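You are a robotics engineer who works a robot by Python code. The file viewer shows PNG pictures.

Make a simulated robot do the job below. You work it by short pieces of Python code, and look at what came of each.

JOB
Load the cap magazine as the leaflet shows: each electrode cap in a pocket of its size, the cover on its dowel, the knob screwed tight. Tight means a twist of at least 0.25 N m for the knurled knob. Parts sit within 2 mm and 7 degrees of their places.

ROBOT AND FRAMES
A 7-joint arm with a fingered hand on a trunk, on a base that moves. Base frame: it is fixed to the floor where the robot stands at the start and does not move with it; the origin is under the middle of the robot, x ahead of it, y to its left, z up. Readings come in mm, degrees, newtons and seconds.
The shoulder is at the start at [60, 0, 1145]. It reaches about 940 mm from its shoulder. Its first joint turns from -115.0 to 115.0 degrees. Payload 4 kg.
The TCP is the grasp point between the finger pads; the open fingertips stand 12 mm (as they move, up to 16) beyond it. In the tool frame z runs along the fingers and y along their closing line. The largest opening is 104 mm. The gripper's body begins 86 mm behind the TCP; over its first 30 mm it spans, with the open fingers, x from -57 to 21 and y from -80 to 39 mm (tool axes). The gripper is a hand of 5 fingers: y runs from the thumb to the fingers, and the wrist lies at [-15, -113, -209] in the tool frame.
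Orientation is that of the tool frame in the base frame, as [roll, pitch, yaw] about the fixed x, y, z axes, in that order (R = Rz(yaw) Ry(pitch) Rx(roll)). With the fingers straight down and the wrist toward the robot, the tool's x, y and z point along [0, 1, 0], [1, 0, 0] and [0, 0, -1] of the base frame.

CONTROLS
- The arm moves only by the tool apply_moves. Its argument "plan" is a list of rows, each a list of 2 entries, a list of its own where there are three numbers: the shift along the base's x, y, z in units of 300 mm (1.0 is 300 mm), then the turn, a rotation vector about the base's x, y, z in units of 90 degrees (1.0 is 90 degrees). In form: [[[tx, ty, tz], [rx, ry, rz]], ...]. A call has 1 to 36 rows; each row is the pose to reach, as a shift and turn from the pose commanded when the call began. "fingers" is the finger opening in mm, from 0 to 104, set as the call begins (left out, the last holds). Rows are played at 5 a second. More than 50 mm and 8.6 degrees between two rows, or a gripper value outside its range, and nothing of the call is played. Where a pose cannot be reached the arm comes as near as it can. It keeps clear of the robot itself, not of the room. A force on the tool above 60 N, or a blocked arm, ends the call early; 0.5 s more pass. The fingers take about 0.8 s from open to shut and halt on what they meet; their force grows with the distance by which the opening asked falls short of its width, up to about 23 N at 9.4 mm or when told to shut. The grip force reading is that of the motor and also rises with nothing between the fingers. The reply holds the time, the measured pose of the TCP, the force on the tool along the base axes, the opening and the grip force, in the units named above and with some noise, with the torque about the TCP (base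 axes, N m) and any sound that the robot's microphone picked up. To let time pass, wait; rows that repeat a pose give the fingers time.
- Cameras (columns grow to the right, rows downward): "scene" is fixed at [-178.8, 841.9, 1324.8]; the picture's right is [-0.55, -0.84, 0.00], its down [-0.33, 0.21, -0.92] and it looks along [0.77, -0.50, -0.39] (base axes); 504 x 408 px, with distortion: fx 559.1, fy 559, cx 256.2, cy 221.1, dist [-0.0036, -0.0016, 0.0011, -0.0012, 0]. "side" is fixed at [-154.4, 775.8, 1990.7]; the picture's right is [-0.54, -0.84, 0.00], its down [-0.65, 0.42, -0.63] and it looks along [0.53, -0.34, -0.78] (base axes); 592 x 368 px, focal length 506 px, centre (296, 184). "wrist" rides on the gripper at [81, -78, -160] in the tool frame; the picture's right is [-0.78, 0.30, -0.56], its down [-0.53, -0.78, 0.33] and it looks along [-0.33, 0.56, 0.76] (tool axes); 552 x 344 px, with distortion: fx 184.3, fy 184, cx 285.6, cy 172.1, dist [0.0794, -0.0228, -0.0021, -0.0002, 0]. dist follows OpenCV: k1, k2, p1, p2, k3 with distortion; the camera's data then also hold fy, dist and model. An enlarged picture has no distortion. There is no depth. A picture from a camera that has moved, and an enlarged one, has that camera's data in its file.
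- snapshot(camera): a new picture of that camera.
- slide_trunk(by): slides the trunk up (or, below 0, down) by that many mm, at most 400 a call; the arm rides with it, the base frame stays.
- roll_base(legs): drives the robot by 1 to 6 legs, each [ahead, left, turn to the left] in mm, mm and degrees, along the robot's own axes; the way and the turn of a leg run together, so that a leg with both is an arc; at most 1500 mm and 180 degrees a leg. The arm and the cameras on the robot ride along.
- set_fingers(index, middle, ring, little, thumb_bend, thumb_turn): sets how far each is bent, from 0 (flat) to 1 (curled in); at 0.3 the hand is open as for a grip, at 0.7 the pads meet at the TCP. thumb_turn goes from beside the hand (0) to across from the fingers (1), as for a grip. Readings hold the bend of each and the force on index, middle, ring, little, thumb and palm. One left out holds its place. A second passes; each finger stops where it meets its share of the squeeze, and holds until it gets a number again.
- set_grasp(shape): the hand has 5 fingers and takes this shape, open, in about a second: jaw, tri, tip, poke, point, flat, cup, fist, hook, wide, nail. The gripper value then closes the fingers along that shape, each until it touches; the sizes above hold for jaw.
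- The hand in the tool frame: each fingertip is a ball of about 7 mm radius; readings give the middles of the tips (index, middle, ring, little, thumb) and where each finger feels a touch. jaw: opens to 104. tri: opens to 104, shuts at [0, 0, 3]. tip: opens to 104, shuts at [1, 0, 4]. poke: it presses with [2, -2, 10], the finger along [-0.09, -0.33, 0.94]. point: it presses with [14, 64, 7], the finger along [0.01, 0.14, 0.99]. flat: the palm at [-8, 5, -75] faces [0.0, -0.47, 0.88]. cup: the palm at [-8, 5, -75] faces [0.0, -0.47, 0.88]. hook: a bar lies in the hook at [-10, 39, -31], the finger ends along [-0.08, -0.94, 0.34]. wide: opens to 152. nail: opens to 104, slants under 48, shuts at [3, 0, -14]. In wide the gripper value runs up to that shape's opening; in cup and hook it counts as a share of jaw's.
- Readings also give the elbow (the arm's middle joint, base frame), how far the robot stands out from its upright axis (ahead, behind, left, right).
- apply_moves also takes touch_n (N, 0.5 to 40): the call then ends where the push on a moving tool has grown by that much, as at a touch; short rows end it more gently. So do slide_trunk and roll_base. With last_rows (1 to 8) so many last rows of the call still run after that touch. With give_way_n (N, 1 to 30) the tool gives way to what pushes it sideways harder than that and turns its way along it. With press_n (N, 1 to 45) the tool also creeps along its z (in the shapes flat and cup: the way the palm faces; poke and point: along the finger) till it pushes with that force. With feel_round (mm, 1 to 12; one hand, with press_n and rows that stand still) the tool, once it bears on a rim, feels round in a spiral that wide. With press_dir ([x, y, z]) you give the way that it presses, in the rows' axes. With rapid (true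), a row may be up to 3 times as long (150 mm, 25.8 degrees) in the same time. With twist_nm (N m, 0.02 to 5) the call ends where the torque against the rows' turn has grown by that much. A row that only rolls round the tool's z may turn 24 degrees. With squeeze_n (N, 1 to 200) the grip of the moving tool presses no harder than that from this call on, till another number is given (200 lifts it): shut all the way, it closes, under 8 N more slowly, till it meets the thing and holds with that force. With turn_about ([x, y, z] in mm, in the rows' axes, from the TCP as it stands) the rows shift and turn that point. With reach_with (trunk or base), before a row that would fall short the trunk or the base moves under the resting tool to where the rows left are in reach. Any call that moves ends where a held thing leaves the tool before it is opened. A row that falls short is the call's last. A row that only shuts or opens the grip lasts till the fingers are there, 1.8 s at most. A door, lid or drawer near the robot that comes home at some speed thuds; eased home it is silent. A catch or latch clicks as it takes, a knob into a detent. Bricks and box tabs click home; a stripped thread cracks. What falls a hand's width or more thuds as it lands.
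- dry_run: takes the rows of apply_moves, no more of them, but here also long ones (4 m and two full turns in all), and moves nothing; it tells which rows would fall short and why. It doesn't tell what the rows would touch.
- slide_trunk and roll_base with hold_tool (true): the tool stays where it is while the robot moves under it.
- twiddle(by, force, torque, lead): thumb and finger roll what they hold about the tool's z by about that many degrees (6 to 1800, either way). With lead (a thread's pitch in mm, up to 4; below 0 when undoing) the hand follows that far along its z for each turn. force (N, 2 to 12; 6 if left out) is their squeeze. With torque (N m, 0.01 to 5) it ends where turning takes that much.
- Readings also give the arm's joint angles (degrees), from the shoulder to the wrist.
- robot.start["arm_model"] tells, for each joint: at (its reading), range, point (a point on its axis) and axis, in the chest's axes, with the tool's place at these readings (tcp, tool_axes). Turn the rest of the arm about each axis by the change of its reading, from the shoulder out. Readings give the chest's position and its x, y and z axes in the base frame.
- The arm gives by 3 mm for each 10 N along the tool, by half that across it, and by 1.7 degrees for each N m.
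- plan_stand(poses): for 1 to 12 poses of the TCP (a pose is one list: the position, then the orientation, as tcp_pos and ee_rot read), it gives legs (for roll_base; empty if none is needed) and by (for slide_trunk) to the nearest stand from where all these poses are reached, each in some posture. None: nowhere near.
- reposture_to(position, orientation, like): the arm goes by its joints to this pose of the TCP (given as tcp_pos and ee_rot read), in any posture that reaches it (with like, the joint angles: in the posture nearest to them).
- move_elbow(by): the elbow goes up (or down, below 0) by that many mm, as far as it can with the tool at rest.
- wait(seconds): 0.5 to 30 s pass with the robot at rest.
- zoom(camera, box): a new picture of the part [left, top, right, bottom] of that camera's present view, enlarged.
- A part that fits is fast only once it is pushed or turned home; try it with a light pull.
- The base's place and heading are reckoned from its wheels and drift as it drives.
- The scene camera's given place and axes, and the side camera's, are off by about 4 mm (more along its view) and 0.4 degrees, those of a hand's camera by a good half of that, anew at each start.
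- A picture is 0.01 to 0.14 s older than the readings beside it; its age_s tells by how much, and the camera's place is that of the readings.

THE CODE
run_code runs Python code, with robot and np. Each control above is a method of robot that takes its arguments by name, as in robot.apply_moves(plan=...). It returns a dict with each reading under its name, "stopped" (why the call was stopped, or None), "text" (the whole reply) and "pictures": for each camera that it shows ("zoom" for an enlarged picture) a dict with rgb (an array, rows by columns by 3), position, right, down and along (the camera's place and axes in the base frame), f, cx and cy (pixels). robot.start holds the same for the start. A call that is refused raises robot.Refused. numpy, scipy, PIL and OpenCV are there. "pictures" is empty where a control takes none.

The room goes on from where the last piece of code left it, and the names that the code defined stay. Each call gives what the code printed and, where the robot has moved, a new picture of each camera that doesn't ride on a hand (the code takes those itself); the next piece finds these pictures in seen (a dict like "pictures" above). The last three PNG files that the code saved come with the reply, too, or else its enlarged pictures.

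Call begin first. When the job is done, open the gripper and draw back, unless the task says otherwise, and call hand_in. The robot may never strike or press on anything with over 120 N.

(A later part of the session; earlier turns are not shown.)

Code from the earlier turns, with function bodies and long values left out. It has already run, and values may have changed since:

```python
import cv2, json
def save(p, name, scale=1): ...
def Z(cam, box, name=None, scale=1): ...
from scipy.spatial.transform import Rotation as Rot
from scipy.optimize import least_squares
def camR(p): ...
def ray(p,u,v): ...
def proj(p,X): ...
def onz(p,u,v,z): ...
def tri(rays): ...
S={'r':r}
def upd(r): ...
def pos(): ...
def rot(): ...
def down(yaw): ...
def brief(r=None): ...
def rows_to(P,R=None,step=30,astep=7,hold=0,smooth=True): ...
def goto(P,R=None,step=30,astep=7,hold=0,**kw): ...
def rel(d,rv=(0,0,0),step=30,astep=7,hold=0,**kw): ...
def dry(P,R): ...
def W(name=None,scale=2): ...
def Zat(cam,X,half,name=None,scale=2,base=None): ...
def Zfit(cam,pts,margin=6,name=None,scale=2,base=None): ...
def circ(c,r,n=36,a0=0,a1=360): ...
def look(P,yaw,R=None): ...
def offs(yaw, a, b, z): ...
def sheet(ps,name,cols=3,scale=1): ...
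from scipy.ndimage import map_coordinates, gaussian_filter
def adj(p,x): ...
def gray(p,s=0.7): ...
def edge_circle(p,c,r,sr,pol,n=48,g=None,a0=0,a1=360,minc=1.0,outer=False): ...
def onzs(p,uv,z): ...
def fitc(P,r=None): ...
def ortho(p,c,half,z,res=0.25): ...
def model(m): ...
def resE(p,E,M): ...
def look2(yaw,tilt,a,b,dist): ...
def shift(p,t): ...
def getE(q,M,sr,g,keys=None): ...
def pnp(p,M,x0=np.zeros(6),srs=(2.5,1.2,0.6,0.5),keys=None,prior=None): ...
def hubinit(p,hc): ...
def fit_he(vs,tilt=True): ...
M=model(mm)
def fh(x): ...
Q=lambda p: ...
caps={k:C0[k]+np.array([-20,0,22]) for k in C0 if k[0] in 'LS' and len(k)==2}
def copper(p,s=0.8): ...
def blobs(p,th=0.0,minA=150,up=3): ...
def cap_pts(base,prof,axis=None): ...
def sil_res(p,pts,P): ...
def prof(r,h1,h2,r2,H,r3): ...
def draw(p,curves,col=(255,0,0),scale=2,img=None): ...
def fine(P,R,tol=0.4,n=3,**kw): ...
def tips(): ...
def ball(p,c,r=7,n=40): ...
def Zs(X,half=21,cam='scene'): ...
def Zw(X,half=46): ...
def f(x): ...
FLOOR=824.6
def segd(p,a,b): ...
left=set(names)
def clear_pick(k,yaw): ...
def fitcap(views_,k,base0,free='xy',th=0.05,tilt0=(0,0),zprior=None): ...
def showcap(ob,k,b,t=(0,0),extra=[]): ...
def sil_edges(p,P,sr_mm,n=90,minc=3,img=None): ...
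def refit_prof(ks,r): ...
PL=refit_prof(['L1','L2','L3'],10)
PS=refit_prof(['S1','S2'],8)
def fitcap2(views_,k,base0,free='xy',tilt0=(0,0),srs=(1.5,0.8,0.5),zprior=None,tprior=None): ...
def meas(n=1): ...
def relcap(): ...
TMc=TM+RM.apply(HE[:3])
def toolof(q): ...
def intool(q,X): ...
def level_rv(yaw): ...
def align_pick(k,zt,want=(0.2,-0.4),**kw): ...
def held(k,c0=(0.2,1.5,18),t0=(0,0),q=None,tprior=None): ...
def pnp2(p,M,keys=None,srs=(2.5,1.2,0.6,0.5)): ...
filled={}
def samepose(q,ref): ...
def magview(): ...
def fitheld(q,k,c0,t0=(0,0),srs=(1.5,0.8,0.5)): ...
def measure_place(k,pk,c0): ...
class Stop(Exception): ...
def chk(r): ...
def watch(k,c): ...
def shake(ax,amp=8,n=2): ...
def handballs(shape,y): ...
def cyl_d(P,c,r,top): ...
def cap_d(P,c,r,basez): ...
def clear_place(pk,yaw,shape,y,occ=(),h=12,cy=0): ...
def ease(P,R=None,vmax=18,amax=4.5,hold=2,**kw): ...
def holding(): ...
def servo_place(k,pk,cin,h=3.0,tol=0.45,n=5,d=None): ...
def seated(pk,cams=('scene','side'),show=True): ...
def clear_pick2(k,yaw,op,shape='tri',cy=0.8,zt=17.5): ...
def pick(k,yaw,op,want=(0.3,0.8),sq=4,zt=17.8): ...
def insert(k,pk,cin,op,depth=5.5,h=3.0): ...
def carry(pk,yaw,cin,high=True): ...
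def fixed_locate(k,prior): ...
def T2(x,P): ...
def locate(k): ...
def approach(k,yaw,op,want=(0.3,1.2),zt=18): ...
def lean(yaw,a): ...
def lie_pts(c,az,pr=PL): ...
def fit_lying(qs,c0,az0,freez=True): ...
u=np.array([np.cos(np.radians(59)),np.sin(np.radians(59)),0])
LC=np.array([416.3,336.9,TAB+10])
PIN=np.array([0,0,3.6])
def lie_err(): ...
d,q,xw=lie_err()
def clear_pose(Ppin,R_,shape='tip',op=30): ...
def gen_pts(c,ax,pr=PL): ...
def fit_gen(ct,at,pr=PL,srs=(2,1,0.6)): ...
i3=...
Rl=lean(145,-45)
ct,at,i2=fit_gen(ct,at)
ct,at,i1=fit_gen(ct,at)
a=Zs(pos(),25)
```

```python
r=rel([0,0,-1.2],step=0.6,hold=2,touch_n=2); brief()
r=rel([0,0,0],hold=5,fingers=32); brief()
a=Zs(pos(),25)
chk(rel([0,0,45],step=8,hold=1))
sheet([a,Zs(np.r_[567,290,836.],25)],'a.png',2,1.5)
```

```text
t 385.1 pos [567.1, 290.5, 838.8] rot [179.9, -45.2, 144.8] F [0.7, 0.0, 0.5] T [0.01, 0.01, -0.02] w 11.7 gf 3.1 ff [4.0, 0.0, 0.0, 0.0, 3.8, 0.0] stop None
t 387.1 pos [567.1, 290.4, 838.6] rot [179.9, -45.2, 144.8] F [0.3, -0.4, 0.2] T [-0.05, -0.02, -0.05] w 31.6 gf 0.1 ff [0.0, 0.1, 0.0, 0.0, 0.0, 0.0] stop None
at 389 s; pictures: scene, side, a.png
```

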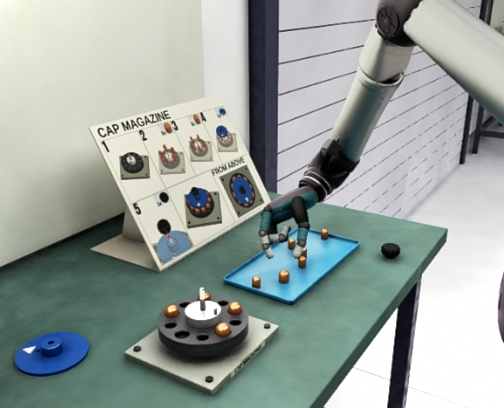

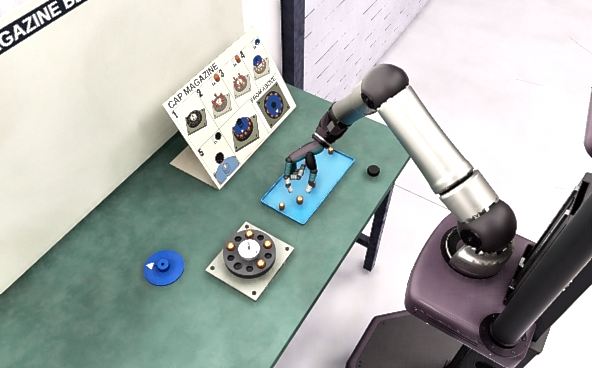

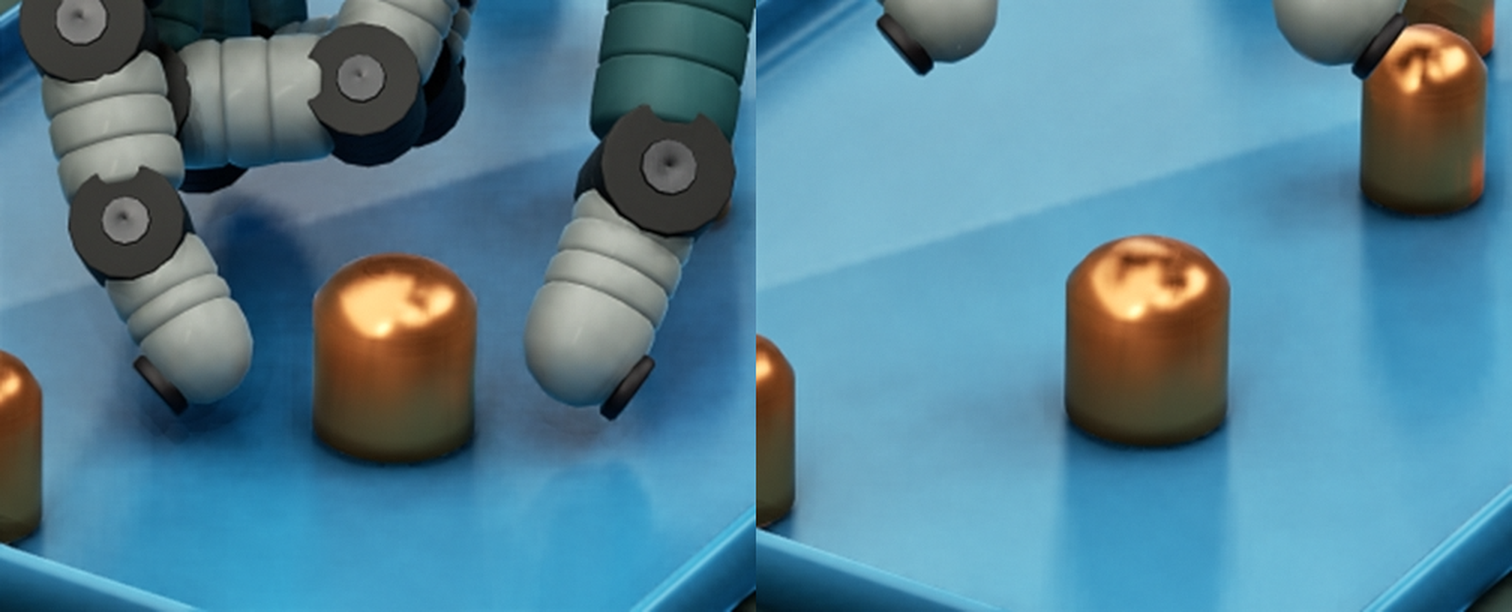

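```python
ease([565,292,915],down(135),vmax=20,amax=6,hold=0)
upd(robot.set_grasp(shape='tri')); rel([0,0,0],hold=3,fingers=27)
k='L3'; p_=np.r_[566,290,FLOOR]; q=Zs(p_+[0,0,11],21,'side'); b,t,e,ob=fitcap([q],k,p_,th=0.1); b,t,e,ob=fitcap2([q],k,b,srs=(2.5,1.2,0.6)); print(b,e); caps[k]=b; left.add(k)
print(clear_pick2(k,135,27))
def chroma(q):
    a=gaussian_filter(np.asarray(q['rgb'],float),(0.8,0.8,0)); return np.dstack([(a[...,0]-a[...,2])*1.2,a.mean(2)*0.7,(a[...,0]-a[...,1])*0.8])
def fitheld2(q,k,c0):
    pr=PL if k[0]=='L' else PS; P,R_=toolof(q); b0=P+R_.apply(c0); im=chroma(q); x=np.r_[b0[:2],0,0]
    f_=lambda x:cap_pts(np.r_[x[:2],b0[2]],pr,x[2:])
    for sr in (1.6,0.9,0.6):
        e=sil_edges(q,f_(x),sr,minc=1.5,img=im)
        s_=least_squares(lambda y:np.r_[sil_res(q,e,f_(y)),y[2:]*0.03],x,loss='cauchy',f_scale=max(0.12,sr/5)); x=s_.x
    return np.r_[x[:2],b0[2]],x[2:],np.median(abs(s_.fun)),[(q,e)],(abs(s_.fun)<0.2).sum()
def measure_place(k,pk,c0):
    qm,E,x,fun,bb=magview()
    qc=samepose(Zat('wrist',pos()+rot().apply([0,0,14]),46,base=bb),qm)
    b,t,e,ob,n=fitheld2(qc,k,c0)
    d=M[pk][0]-b
    print('pnp',x[:3],'inl',(abs(fun)<0.15).sum(),'/',len(fun),'| cap in tool',intool(qc,b),'e',round(e,3),n,'tilt',t,'| pocket-cap',d)
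    im1=draw(qm,[circ(*M[k_]) for k_ in M]); im2=showcap(ob,k,b,t,extra=[circ(*M[pk],n=72)])[0]
    if (abs(fun)<0.15).sum()<100 or np.abs(x[:3]).max()>4.5: sheet([im1,im2],'a.png',2,0.8); raise Stop('bad pnp')
    return d,[im1,im2],b,qc
cin=pick(k,135,27,sq=4.5)
carry(8,135,cin,high=True)
insert(k,8,cin,22,depth=5.0)
```

```text
[562.92 290.76 824.6 ] 0.03564097357454986
(16.3, 19.6)
cap in tool [-1.78  2.54 48.12] err 0.047 move [  2.79  -0.27 -17.1 ]
cap in tool [-0.54  0.95 31.07] err 0.05 move [  0.67  -0.48 -13.27]
cap in tool [ 0.64  0.46 17.84] err 0.073 move [-0.48 -0.   -0.04]
grip [2.2, 0.1, 0.0, 0.0, 2.3, 0.0] 13.7 [[9.6, 13.8, 4.5], [-8.9, 11.6, 2.9], [-24.9, -6.2, -59.9], [-35.1, -6.2, -65.7], [-1.3, -16.3, 2.8]]
403.7 xy [ 2.2  -0.05 17.85] 5dof [ 2.12  0.11 17.85] [-1.2  -0.59] 0.065 w 13.5 2.1 [9.6, 13.8, 4.5] [-1.3, -16.3, 2.8] [[6.8, 8.0, 4.1], None, None, None, [1.3, -9.7, 2.6]]
[-20.2, 40.0, 8.6, 105.3, -105.8, 7.3, 106.6]
pnp [-1.67  0.73  1.05] inl 188 / 211 | cap in tool [ 2.38 -0.35 17.85] e 0.043 70 tilt [ 0.73 -1.88] | pocket-cap [  2.7   -0.14 -15.18]
pnp [-2.3   0.29  0.86] inl 179 / 203 | cap in tool [ 2.39 -0.36 17.85] e 0.055 76 tilt [ 0.89 -1.88] | pocket-cap [-0.92 -0.54 -5.55]
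pnp [-1.06 -0.88  1.17] inl 178 / 202 | cap in tool [ 2.37 -0.36 17.85] e 0.051 74 tilt [ 0.89 -1.99] | pocket-cap [ 0.21  0.55 -2.53]
pnp [-1.12 -0.85  1.2 ] inl 176 / 203 | cap in tool [ 2.35 -0.36 17.85] e 0.051 76 tilt [ 0.86 -1.98] | pocket-cap [ 0.33  0.53 -2.47]
pnp [-1.9   0.8   0.97] inl 179 / 198 | cap in tool [ 2.96 -0.35 17.85] e 0.067 71 tilt [-1.96 -0.54] | pocket-cap [ 0.68 -0.44 -2.63]
pnp [-1.92  0.74  1.  ] inl 176 / 198 | cap in tool [ 2.96 -0.32 17.85] e 0.071 72 tilt [-1.8  -0.68] | pocket-cap [ 0.65 -0.44 -2.61]
t 421.5 pos [460.0, 551.1, 882.1] rot [-179.6, -0.2, 135.3] F [-0.1, -0.2, -0.5] T [-0.02, -0.02, 0.01] w 11.0 gf 4.2 ff [3.8, 0.5, 0.1, 0.0, 3.8, 0.0] stop None
pnp [-0.89  0.76  0.14] inl 176 / 205 | cap in tool [ 0.9   1.88 17.83] e 0.063 53 tilt [  0.62 -14.88] | pocket-cap [-3.   -0.69  4.72]
t 423.4 pos [459.8, 551.1, 882.1] rot [-179.6, -0.2, 135.3] F [-0.3, 0.0, -0.4] T [-0.02, 0.02, 0.01] w 20.3 gf 0.0 ff [0.0, 0.0, 0.1, 0.1, 0.0, 0.0] stop None
pocket 8 base depth (n,z) wrist, scene [(np.int64(32), np.float64(-8.97736162137606)), (np.int64(33), np.float64(-9.297798023233836))]
at 425 s; pictures: scene, side, a.png
```

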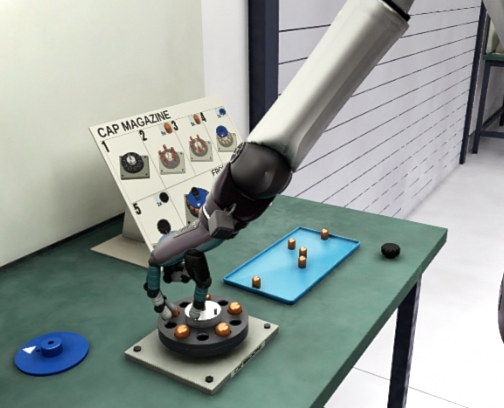

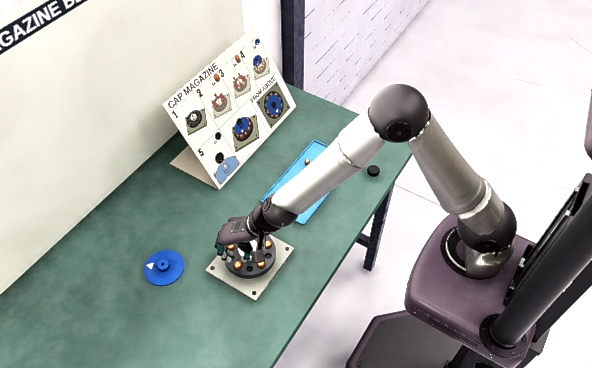

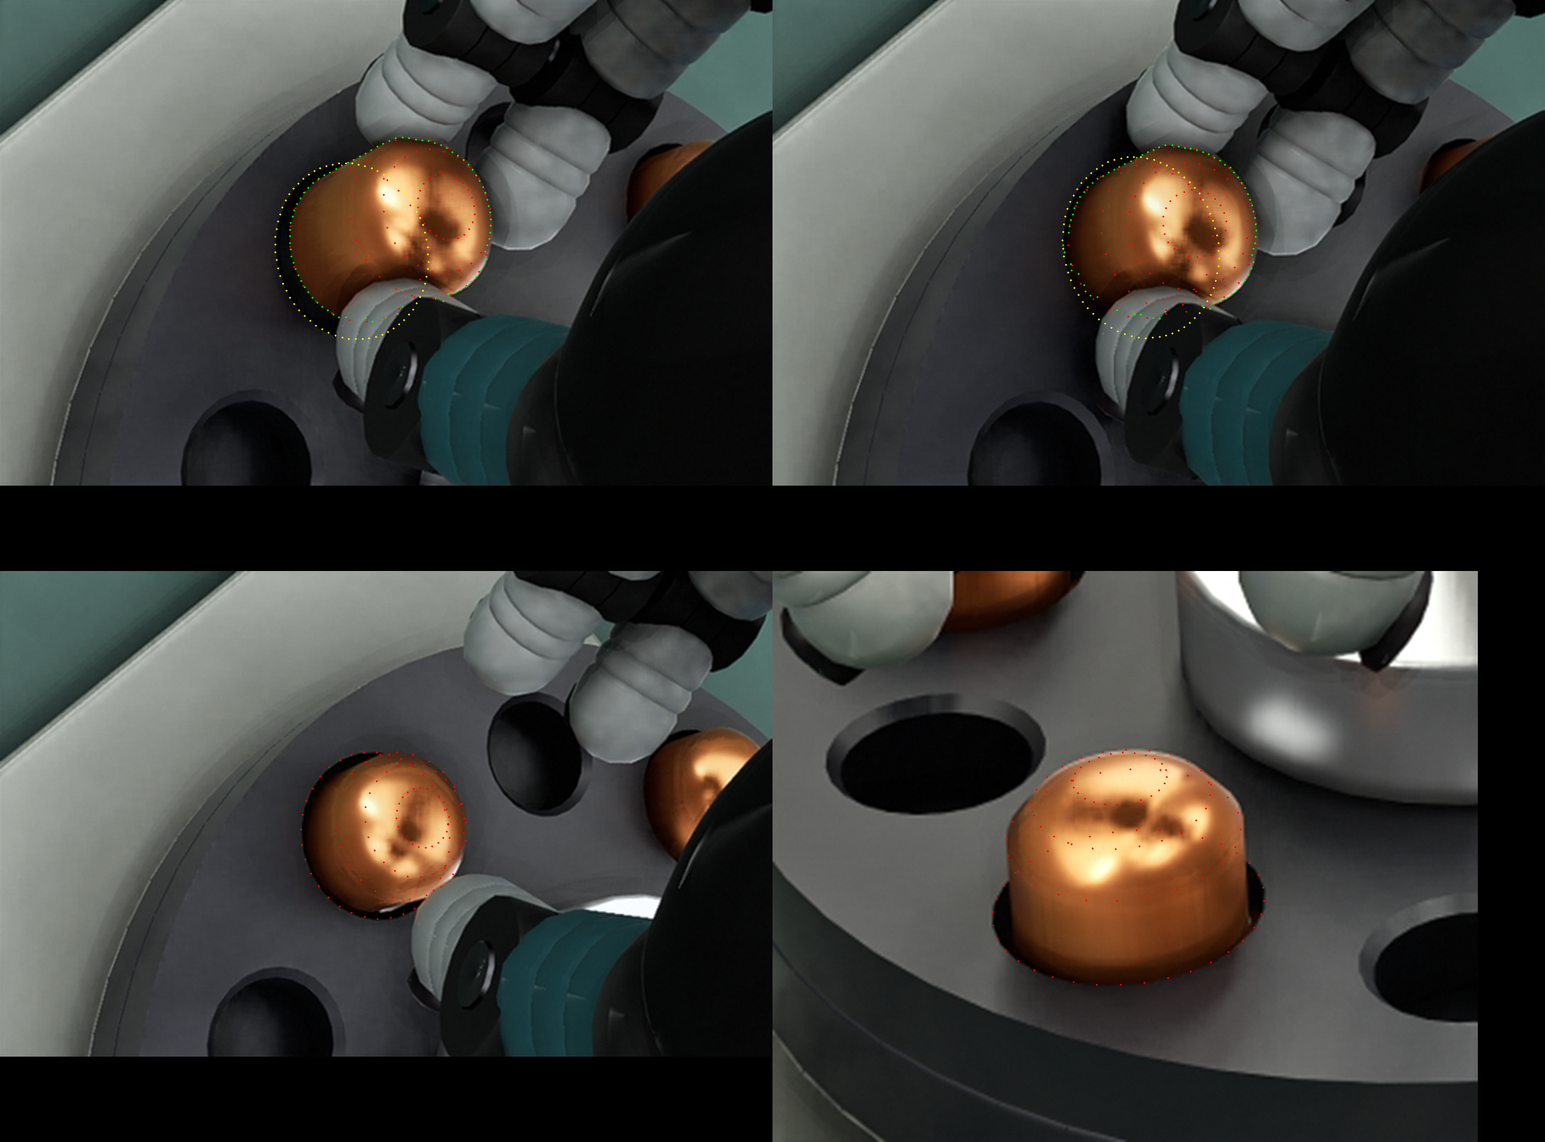

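```python
chk(rel([0,0,955-pos()[2]],step=10,touch_n=4))
print([(ph,)+clear_place(3,114+ph,'tri',14,[0,2,4,6,8],h=13.5,cy=1.0) for ph in list(range(-140,-119,3))+list(range(-60,-39,3))])
for pk,ys in ((1,(-8,272)),(3,(64,-16)),(5,(136,56)),(7,(128,208)),(9,(200,280))):
    for y_ in ys:
        rows=[]; n=30; d_=M[pk][0]+[0,0,14]-pos(); y0=135
        for s_ in np.linspace(1/n,1,n): rows.append([list(d_*s_/300),[0,0,(y_-y0)*s_/90]])
        print(pk,y_,clear_place(pk,y_,'tri',14,[0,2,4,6,8],h=13.5,cy=1.0),robot.dry_run(plan=rows)['text'].split('\n')[0][:260])
for k in sorted(left): print(k,caps[k],[(y,)+clear_pick2(k,y,22) for y in range(0,211,20)])
```

```text
[(-140, 0.5, 4), (-137, 1.0, 4), (-134, 1.6, 4), (-131, 2.3, 4), (-128, 2.7, 'hub'), (-125, 1.9, 'hub'), (-122, 1.2, 'hub'), (-60, 0.6, 'hub'), (-57, 1.3, 'hub'), (-54, 2.1, 'hub'), (-51, 2.8, 2), (-48, 2.1, 2), (-45, 1.5, 2), (-42, 0.9, 2)]
1 -8 (2.6, 0) every row is in reach
1 272 (2.5, 2) every row is in reach
3 64 (2.6, 2) every row is in reach
3 -16 (2.5, 4) every row is in reach
5 136 (2.6, 4) every row is in reach
5 56 (2.5, 6) every row is in reach
7 128 (2.5, 8) every row is in reach
7 208 (2.6, 6) every row is in reach
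9 200 (2.5, 0) every row is in reach
9 280 (2.6, 8) every row is in reach
S1 [573.19 345.66 824.6 ] [(0, 76.8, -7.2), (20, 75.6, -5.6), (40, 70.0, -6.4), (60, 70.0, -9.3), (80, 74.0, -5.3), (100, 77.9, 1.5), (120, 85.1, -4.5), (140, 86.3, -8.5), (160, 78.4, -5.8), (180, 74.0, -7.5), (200, 74.5, -7.9)]
S2 [590.05 226.74 824.6 ] [(0, 8.9, 28.7), (20, 4.9, 34.7), (40, 5.2, 37.7), (60, 5.1, 31.0), (80, 4.9, 24.9), (100, 9.0, 21.1), (120, 15.8, 20.6), (140, 21.7, 23.7), (160, 24.4, 29.6), (180, 16.6, 35.9), (200, 9.0, 36.4)]
S3 [622.17 199.62 824.6 ] [(0, 16.6, 48.1), (20, 9.0, 53.9), (40, 3.8, 47.5), (60, 3.8, 42.9), (80, 9.1, 40.1), (100, 8.7, 39.6), (120, 10.1, 40.0), (140, 15.4, 39.6), (160, 15.6, 42.1), (180, 8.9, 46.2), (200, 4.9, 52.2)]
S4 [668.41 193.54 824.6 ] [(0, 25.3, 13.0), (20, 25.6, 13.5), (40, 17.5, 7.1), (60, 10.5, 2.5), (80, 6.9, -0.3), (100, 9.2, -0.8), (120, 15.6, -0.4), (140, 23.6, -0.8), (160, 31.0, 1.7), (180, 24.1, 5.8), (200, 17.2, 11.8)]
S5 [666.85 105.96 824.6 ] [(0, 42.5, -6.4), (20, 45.4, -2.0), (40, 52.7, -5.1), (60, 62.2, -8.9), (80, 68.7, -1.8), (100, 61.6, -6.2), (120, 54.0, -5.4), (140, 48.1, -9.2), (160, 45.9, -5.0), (180, 47.7, -1.3), (200, 45.6, 0.2)]
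at 428 s; pictures: scene, side
```

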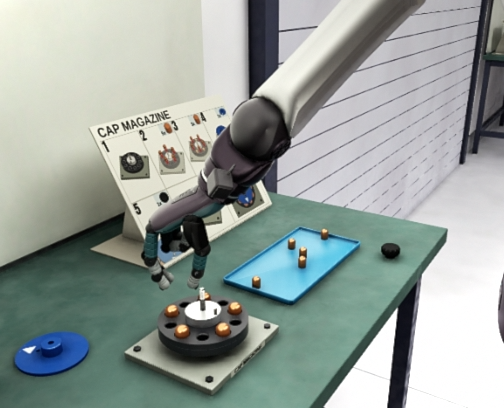

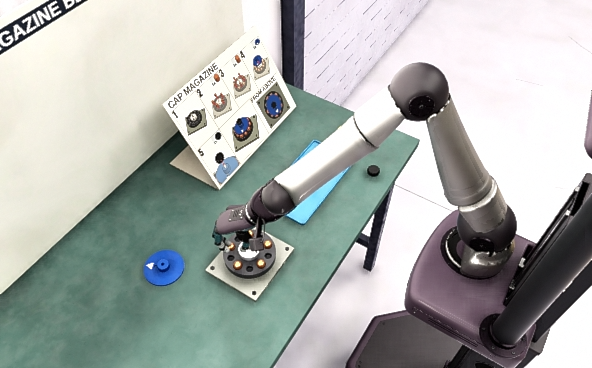

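```python
def pnp2(p,M,keys=None,srs=(2.5,1.2,0.6,0.5)):
    g=gray(p); x=np.zeros(6); cm=cv2.dilate((copper(p)>0.1).astype(np.uint8),np.ones((7,7),np.uint8))
    for sr in srs:
        E=getE(adj(p,x),M,sr,g,keys if sr>2 else None)
        E={k_:e[cm[e[:,1].round().astype(int),e[:,0].round().astype(int)]==0] for k_,e in E.items() if len(e)}
        s_=least_squares(lambda x_:np.r_[resE(adj(p,x_),E,M),x_[:3]*0.03,x_[3:]*0.6],x,loss='cauchy',f_scale=max(0.08,sr/5)); x=s_.x
    return x,E,s_.fun
def pick(k,yaw,op,want=(-0.1,0.8),sq=4,zt=17.8):
    if pos()[2]<900: chk(rel([0,0,905-pos()[2]],step=12))
    ease(np.r_[caps[k][:2],max(900,min(pos()[2],935))],down(yaw),vmax=35,amax=7,hold=0,fingers=op)
    ob,b=approach(k,yaw,op,want=want,zt=zt)
    z0=intool(ob[0][0],b)[2]
    r=chk(rel([0,0,0],hold=7,fingers=0,squeeze_n=sq)); print('grip',r['finger forces'],r['grip_width'],r['fingertips'])
    if min(r['finger forces'][:2])<0.6:
        r=chk(rel([0,0,0],hold=5,fingers=0,squeeze_n=sq+1.5)); print('grip2',r['finger forces'],r['grip_width'],r['fingertips'])
    chk(rel([0,0,3],hold=1))
    q=Zw(pos()+rot().apply([0,0,8])); b,t,e,ob,n=fitheld2(q,k,[want[0],0.5,z0]); c=intool(q,b); print('held',c,t,e,n,S['r']['finger forces']); holding()
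    if abs(c[0])>2.0 or abs(c[1])>4 or min(S['r']['finger forces'][:2])<0.5 or n<40:
        sheet(showcap(ob,k,b,t),'a.png',1); raise Stop('poor grip')
    chk(rel([0,0,37],step=8,hold=1)); holding(); left.discard(k)
    return c
def carry(pk,yaw,cin,high=True,h=22):
    zc=950 if high else 905
    P=M[pk][0]-down(yaw).apply([cin[0],cin[1],0])
    L=np.linalg.norm(P[:2]-pos()[:2])
    mid=np.r_[pos()[:2]+(P[:2]-pos()[:2])*max(0,1-170/L),zc]
    ease(mid,down(yaw),hold=0); holding()
    ease(np.r_[P[:2],zc],down(yaw),hold=2); holding()
    chk(goto(P+[0,0,cin[2]+h],down(yaw),step=5,hold=2,touch_n=4)); upd(robot.wait(seconds=0.5)); holding(); print(S['r']['joint angles'])
k='S2'; cin=pick(k,140,22,want=(-0.1,1.3),zt=18.0)
pk=5; carry(pk,135.5,cin)
d,ims,b=servo_place(k,pk,cin,h=3.0); sheet(ims,'a.png',2,0.8); sheet([Zs(M[pk][0]+[0,0,15],30),Zs(M[pk][0]+[0,0,15],22,'side')],'b.png',2,1.5); print(S['r']['fingertips'])
```

```text
cap in tool [-0.59  3.44 46.57] err 0.046 move [  1.68   1.31 -15.57]
cap in tool [-0.63  0.7  31.79] err 0.054 move [ -0.    -0.84 -13.79]
cap in tool [ 0.67  1.42 16.7 ] err 0.053 move [-0.51  0.59  1.3 ]
cap in tool [-0.76  1.09 17.93] err 0.06 move [ 0.37 -0.58  0.07]
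grip [2.4, 2.2, 0.0, 0.0, 4.3, 0.1] 7.6 [[8.8, 9.4, 5.3], [-7.6, 10.8, 4.0], [-25.2, -6.2, -61.3], [-36.1, -6.7, -66.9], [-0.1, -12.7, 2.8]]
held [-1.21  0.43 17.93] [-1.5  -0.91] 0.07250207491437251 62 [2.3, 2.1, 0.0, 0.0, 4.2, 0.0]
[-2.8, 42.4, 18.4, 101.3, -85.1, 6.6, 73.2]
pnp [-0.    1.26  0.26] inl 290 / 304 | cap in tool [-1.41  0.92 17.93] e 0.034 58 tilt [ 0.6  -0.98] | pocket-cap [ -1.03   0.87 -21.  ]
pnp [-0.1  -0.81  0.37] inl 279 / 294 | cap in tool [-1.37  0.95 17.93] e 0.046 60 tilt [ 1.05 -1.17] | pocket-cap [-0.17 -0.76 -6.28]
pnp [-0.24  0.48  0.39] inl 273 / 286 | cap in tool [-1.4   0.97 17.93] e 0.039 55 tilt [ 1.22 -1.33] | pocket-cap [ 0.46 -0.48 -3.06]
pnp [-1.42 -0.27  0.48] inl 272 / 286 | cap in tool [-1.4   1.04 17.93] e 0.058 57 tilt [ 1.36 -1.49] | pocket-cap [ 0.09  0.46 -3.14]
pnp [-1.19  0.51  1.72] inl 268 / 283 | cap in tool [-1.38  0.98 17.93] e 0.052 54 tilt [ 1.3  -1.33] | pocket-cap [-0.04  0.08 -2.4 ]
[[9.5, 10.5, 3.0], [-8.9, 11.2, 3.9], [-25.2, -6.2, -61.3], [-36.8, -7.4, -68.1], [0.6, -13.0, 3.3]]
at 457 s; pictures: scene, side, a.png, b.png
```

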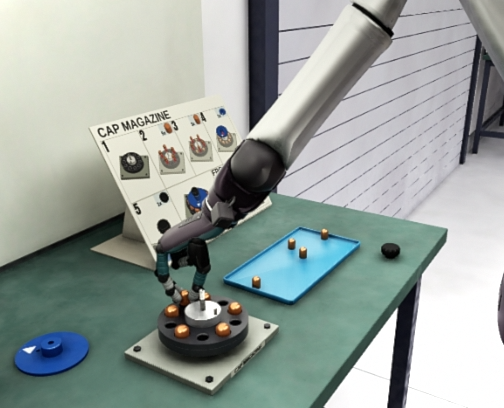

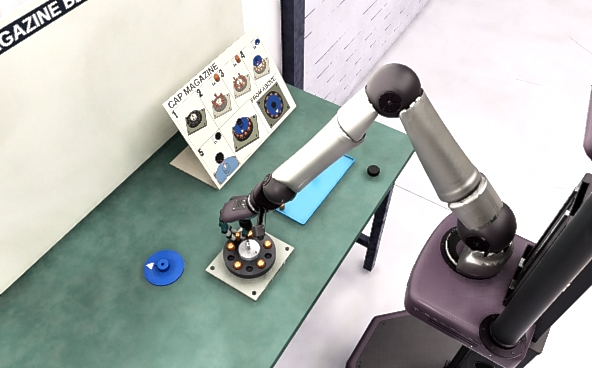

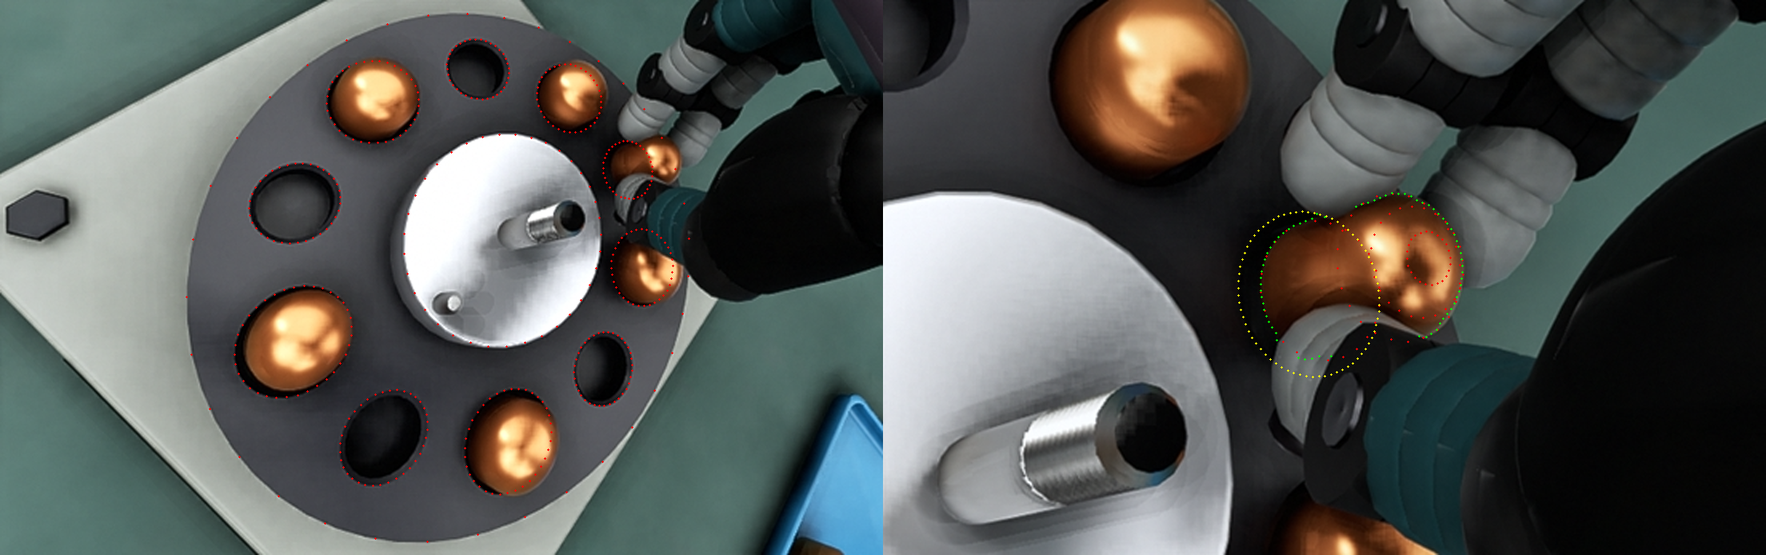

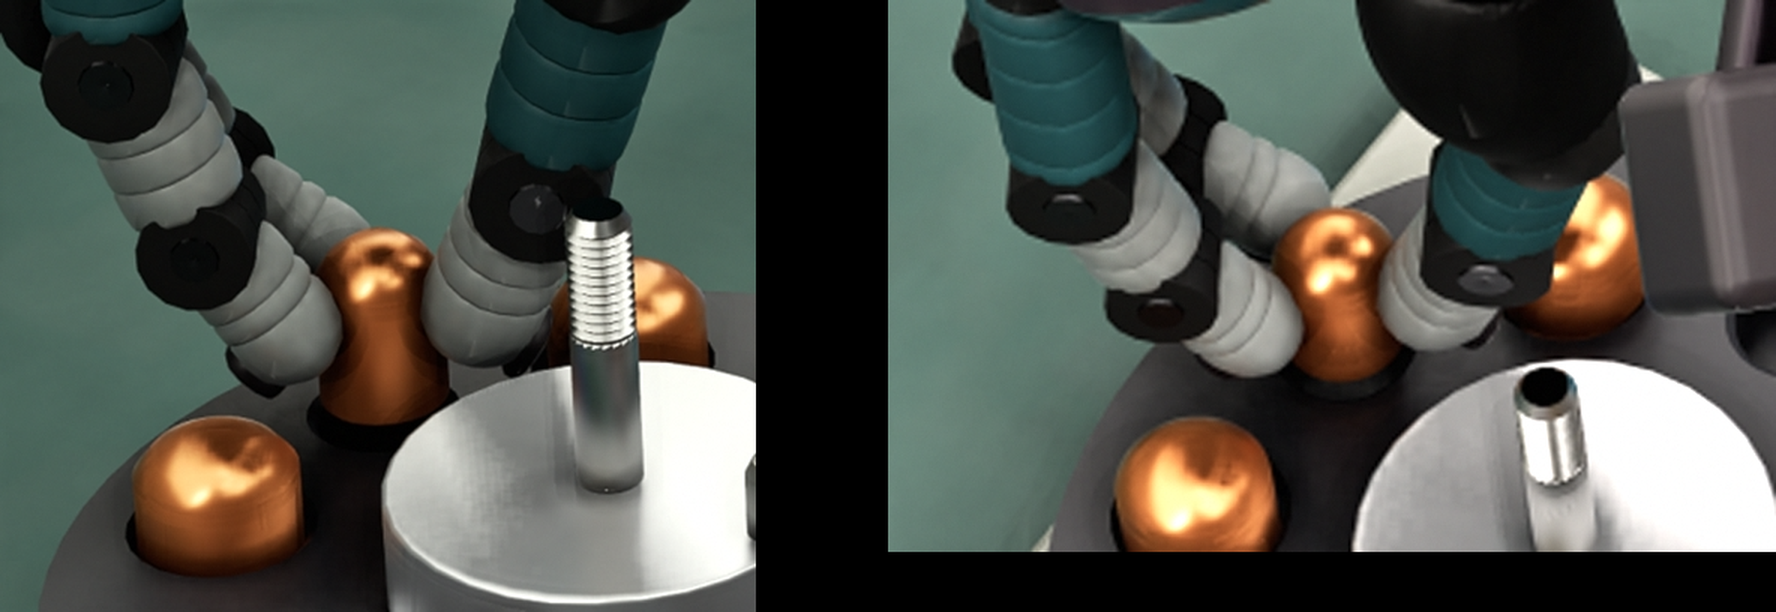

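```python
def insert2(k,pk,cin,op,d,depth=4.6):
    r=rel([0,0,d[2]-depth],step=1.2,hold=2,touch_n=3); brief()
    qm,E,x,fun,bb=magview(); P,R_=toolof(qm); dep=M[pk][0][2]-(P+R_.apply(cin))[2]; print('depth',dep)
    qc=samepose(Zat('wrist',pos()+rot().apply([0,0,14]),46,base=bb),qm)
    ims=[draw(qc,[circ(*M[pk])]),cv2.resize(Zs(M[pk][0]+[0,0,10],25)['rgb'],None,fx=1.7,fy=1.7)]
    if dep<3.0: sheet(ims,'a.png',2,0.8); raise Stop('not in')
    r=rel([0,0,0],hold=4,fingers=op); brief(); print(r['fingertips'])
    if max(r['finger forces'][:2]+[r['finger forces'][4]])>0.8 and r['finger forces'][4]>0.5 and max(r['finger forces'][:2])>0.5:
        sheet(ims,'a.png',2,0.8); raise Stop('still gripping')
    chk(rel([0,0,25],step=4,hold=2,touch_n=4)); filled[pk]=k
    sheet(ims+seated(pk),'a.png',2,0.7)
insert2(k,pk,cin,14,d)
```

```text
t 458.8 pos [526.4, 510.5, 883.2] rot [179.9, 0.1, 135.5] F [2.3, 1.3, 0.6] T [0.0, 0.0, -0.02] w 8.4 gf 4.2 ff [2.3, 3.5, 0.1, 0.1, 4.0, 0.0] stop None
depth 4.082056640829364
t 460.7 pos [526.1, 510.6, 883.3] rot [179.9, 0.1, 135.5] F [0.0, -1.1, -0.1] T [-0.03, 0.01, -0.01] w 14.2 gf 0.0 ff [0.0, 0.0, 0.1, 0.0, 0.1, 0.1] stop None
[[9.1, 12.2, 4.0], [-8.4, 14.2, 4.8], [-24.5, -6.1, -56.5], [-35.9, -7.7, -62.3], [-0.1, -14.3, 2.7]]
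pocket 5 base depth (n,z) wrist, scene [(np.int64(20), np.float64(-10.687198735902312)), (np.int64(30), np.float64(-9.736688218833846))]
at 463 s; pictures: scene, side, a.png
```

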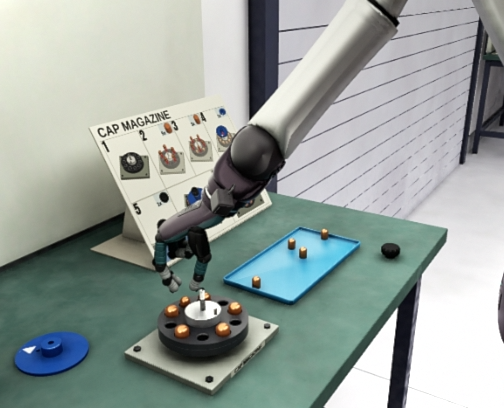

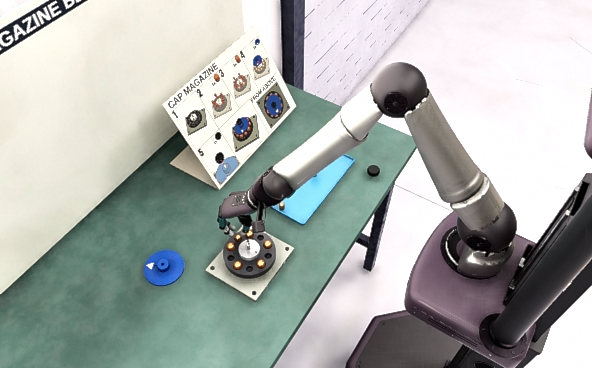

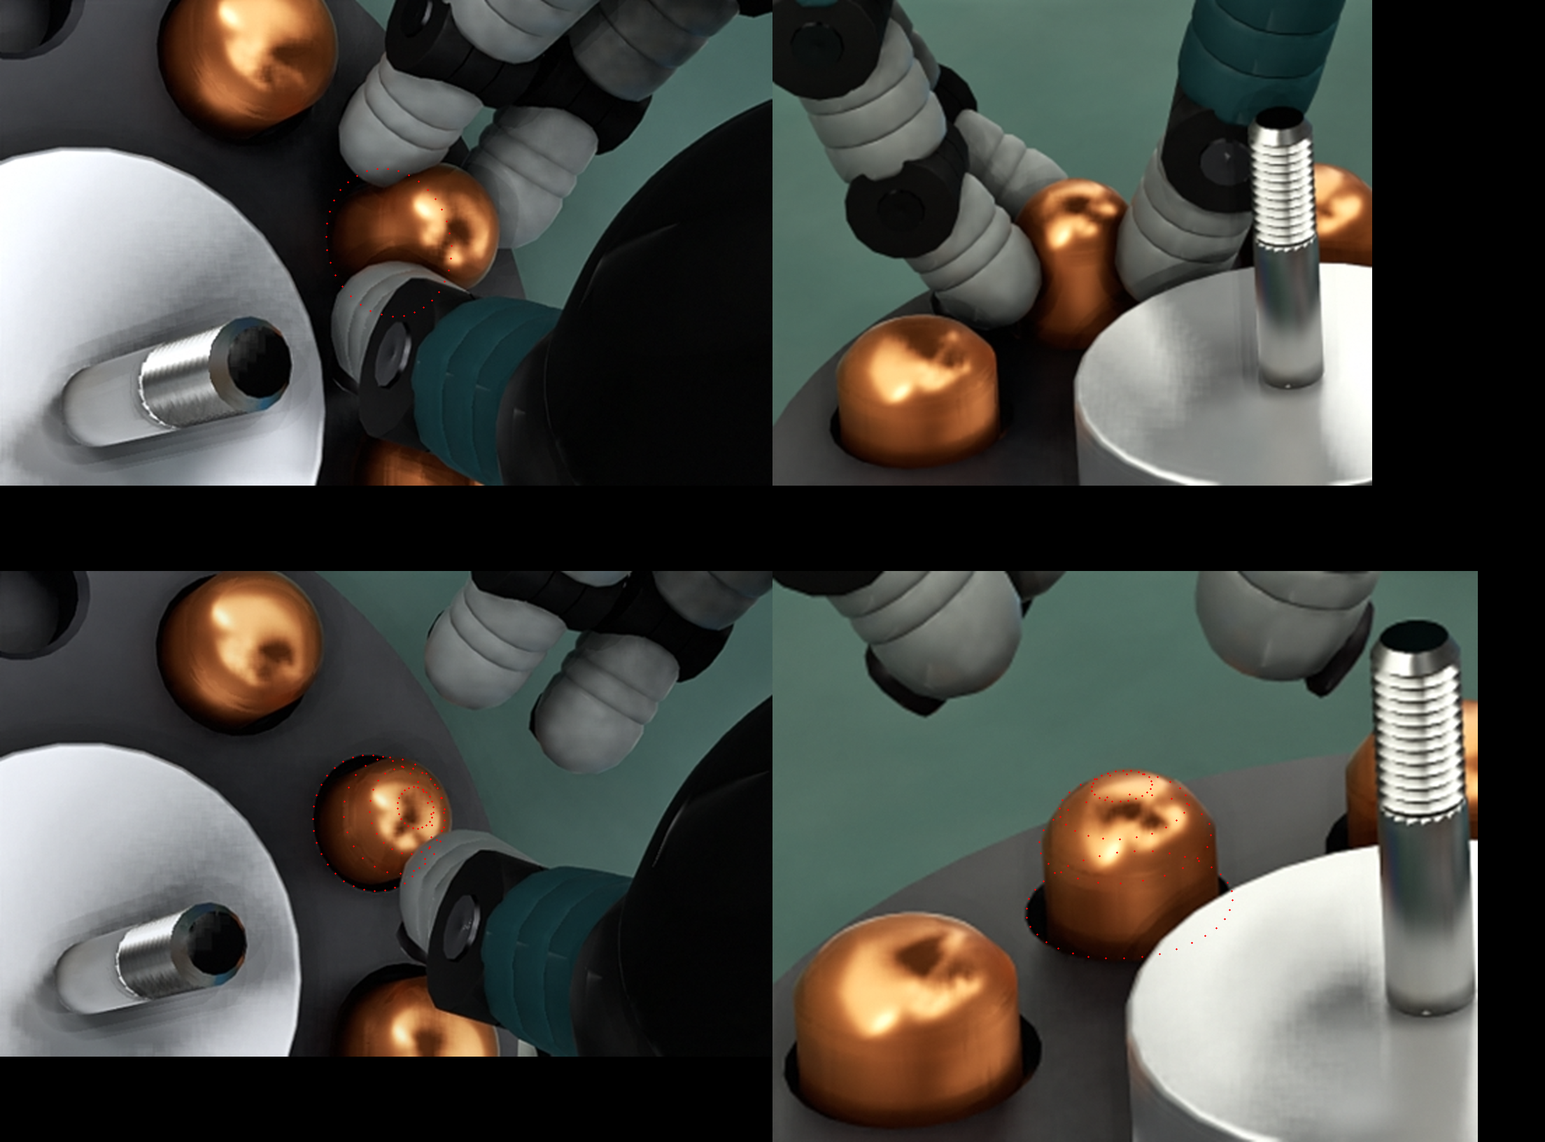

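```python
def do_small(k,ypick,pk,yplace,op=22,zt=18.0):
    chk(rel([0,0,955-pos()[2]],step=10))
    cin=pick(k,ypick,op,want=(-0.1,1.3),zt=zt)
    carry(pk,yplace,cin)
    d,ims,b=servo_place(k,pk,cin,h=3.0)
    if np.linalg.norm(d[:2])>0.7: sheet(ims,'a.png',2,0.8); S['cin']=cin; raise Stop('not aligned')
    S['cin']=cin
    insert2(k,pk,cin,14,d)
k='S3'; pk=7; print(clear_pick2(k,140,22)); do_small(k,140,pk,129)
```

```text
(15.4, 39.6)
cap in tool [-1.43  1.48 48.84] err 0.041 move [  1.16  -0.73 -17.84]
cap in tool [-1.29  2.19 32.08] err 0.055 move [  1.5   -0.1  -14.08]
cap in tool [-0.34  0.82 16.63] err 0.075 move [-0.13 -0.52  1.37]
cap in tool [ 0.6   1.33 17.97] err 0.069 move [-0.51  0.47  0.03]
grip [3.0, 2.7, 0.0, 0.0, 4.7, 0.0] 5.1 [[8.7, 11.9, 3.8], [-8.8, 9.0, 3.4], [-24.5, -6.3, -61.7], [-37.2, -6.8, -67.5], [0.2, -12.2, 2.8]]
held [ 0.7   1.49 17.97] [-1.11 -1.68] 0.04841003687796077 62 [2.9, 2.6, 0.0, 0.0, 4.7, 0.1]
[-31.6, 41.3, -7.2, 101.0, -59.3, 2.9, 70.5]
pnp [-1.13 -0.09  0.51] inl 214 / 226 | cap in tool [ 0.83  1.45 17.97] e 0.043 71 tilt [ 0.26 -0.83] | pocket-cap [ -0.08  -0.46 -20.65]
pnp [-1.06 -0.89 -0.04] inl 187 / 207 | cap in tool [ 0.86  1.46 17.97] e 0.034 72 tilt [ 0.4  -0.86] | pocket-cap [ 0.    0.08 -5.67]
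pnp [-0.    0.48  0.52] inl 183 / 206 | cap in tool [ 0.87  1.5  17.97] e 0.046 73 tilt [ 0.48 -0.95] | pocket-cap [ 0.31  0.38 -3.7 ]
pnp [-1.75 -0.02  0.1 ] inl 171 / 198 | cap in tool [ 0.84  1.48 17.97] e 0.04 73 tilt [ 0.31 -0.86] | pocket-cap [ 0.34 -0.03 -2.63]
t 495.3 pos [488.9, 552.7, 880.2] rot [179.9, 0.0, 129.1] F [-0.8, 0.1, -0.1] T [0.02, 0.01, 0.01] w 6.6 gf 4.4 ff [3.4, 2.2, 0.2, 0.0, 4.2, 0.0] stop None
depth 5.168817243002081
t 496.9 pos [489.0, 552.6, 880.2] rot [179.9, 0.0, 129.1] F [-0.3, 0.6, 0.4] T [0.02, -0.02, -0.01] w 13.2 gf 0.0 ff [0.0, 0.0, 0.1, 0.1, 0.0, 0.0] stop None
[[9.5, 14.3, 4.3], [-8.5, 14.0, 4.5], [-24.7, -7.3, -56.0], [-36.2, -8.1, -61.7], [-0.1, -14.5, 3.3]]
pocket 7 base depth (n,z) wrist, scene [(np.int64(35), np.float64(-11.13424950018903)), (np.int64(25), np.float64(-9.335625966306807))]
at 499 s; pictures: scene, side, a.png
```

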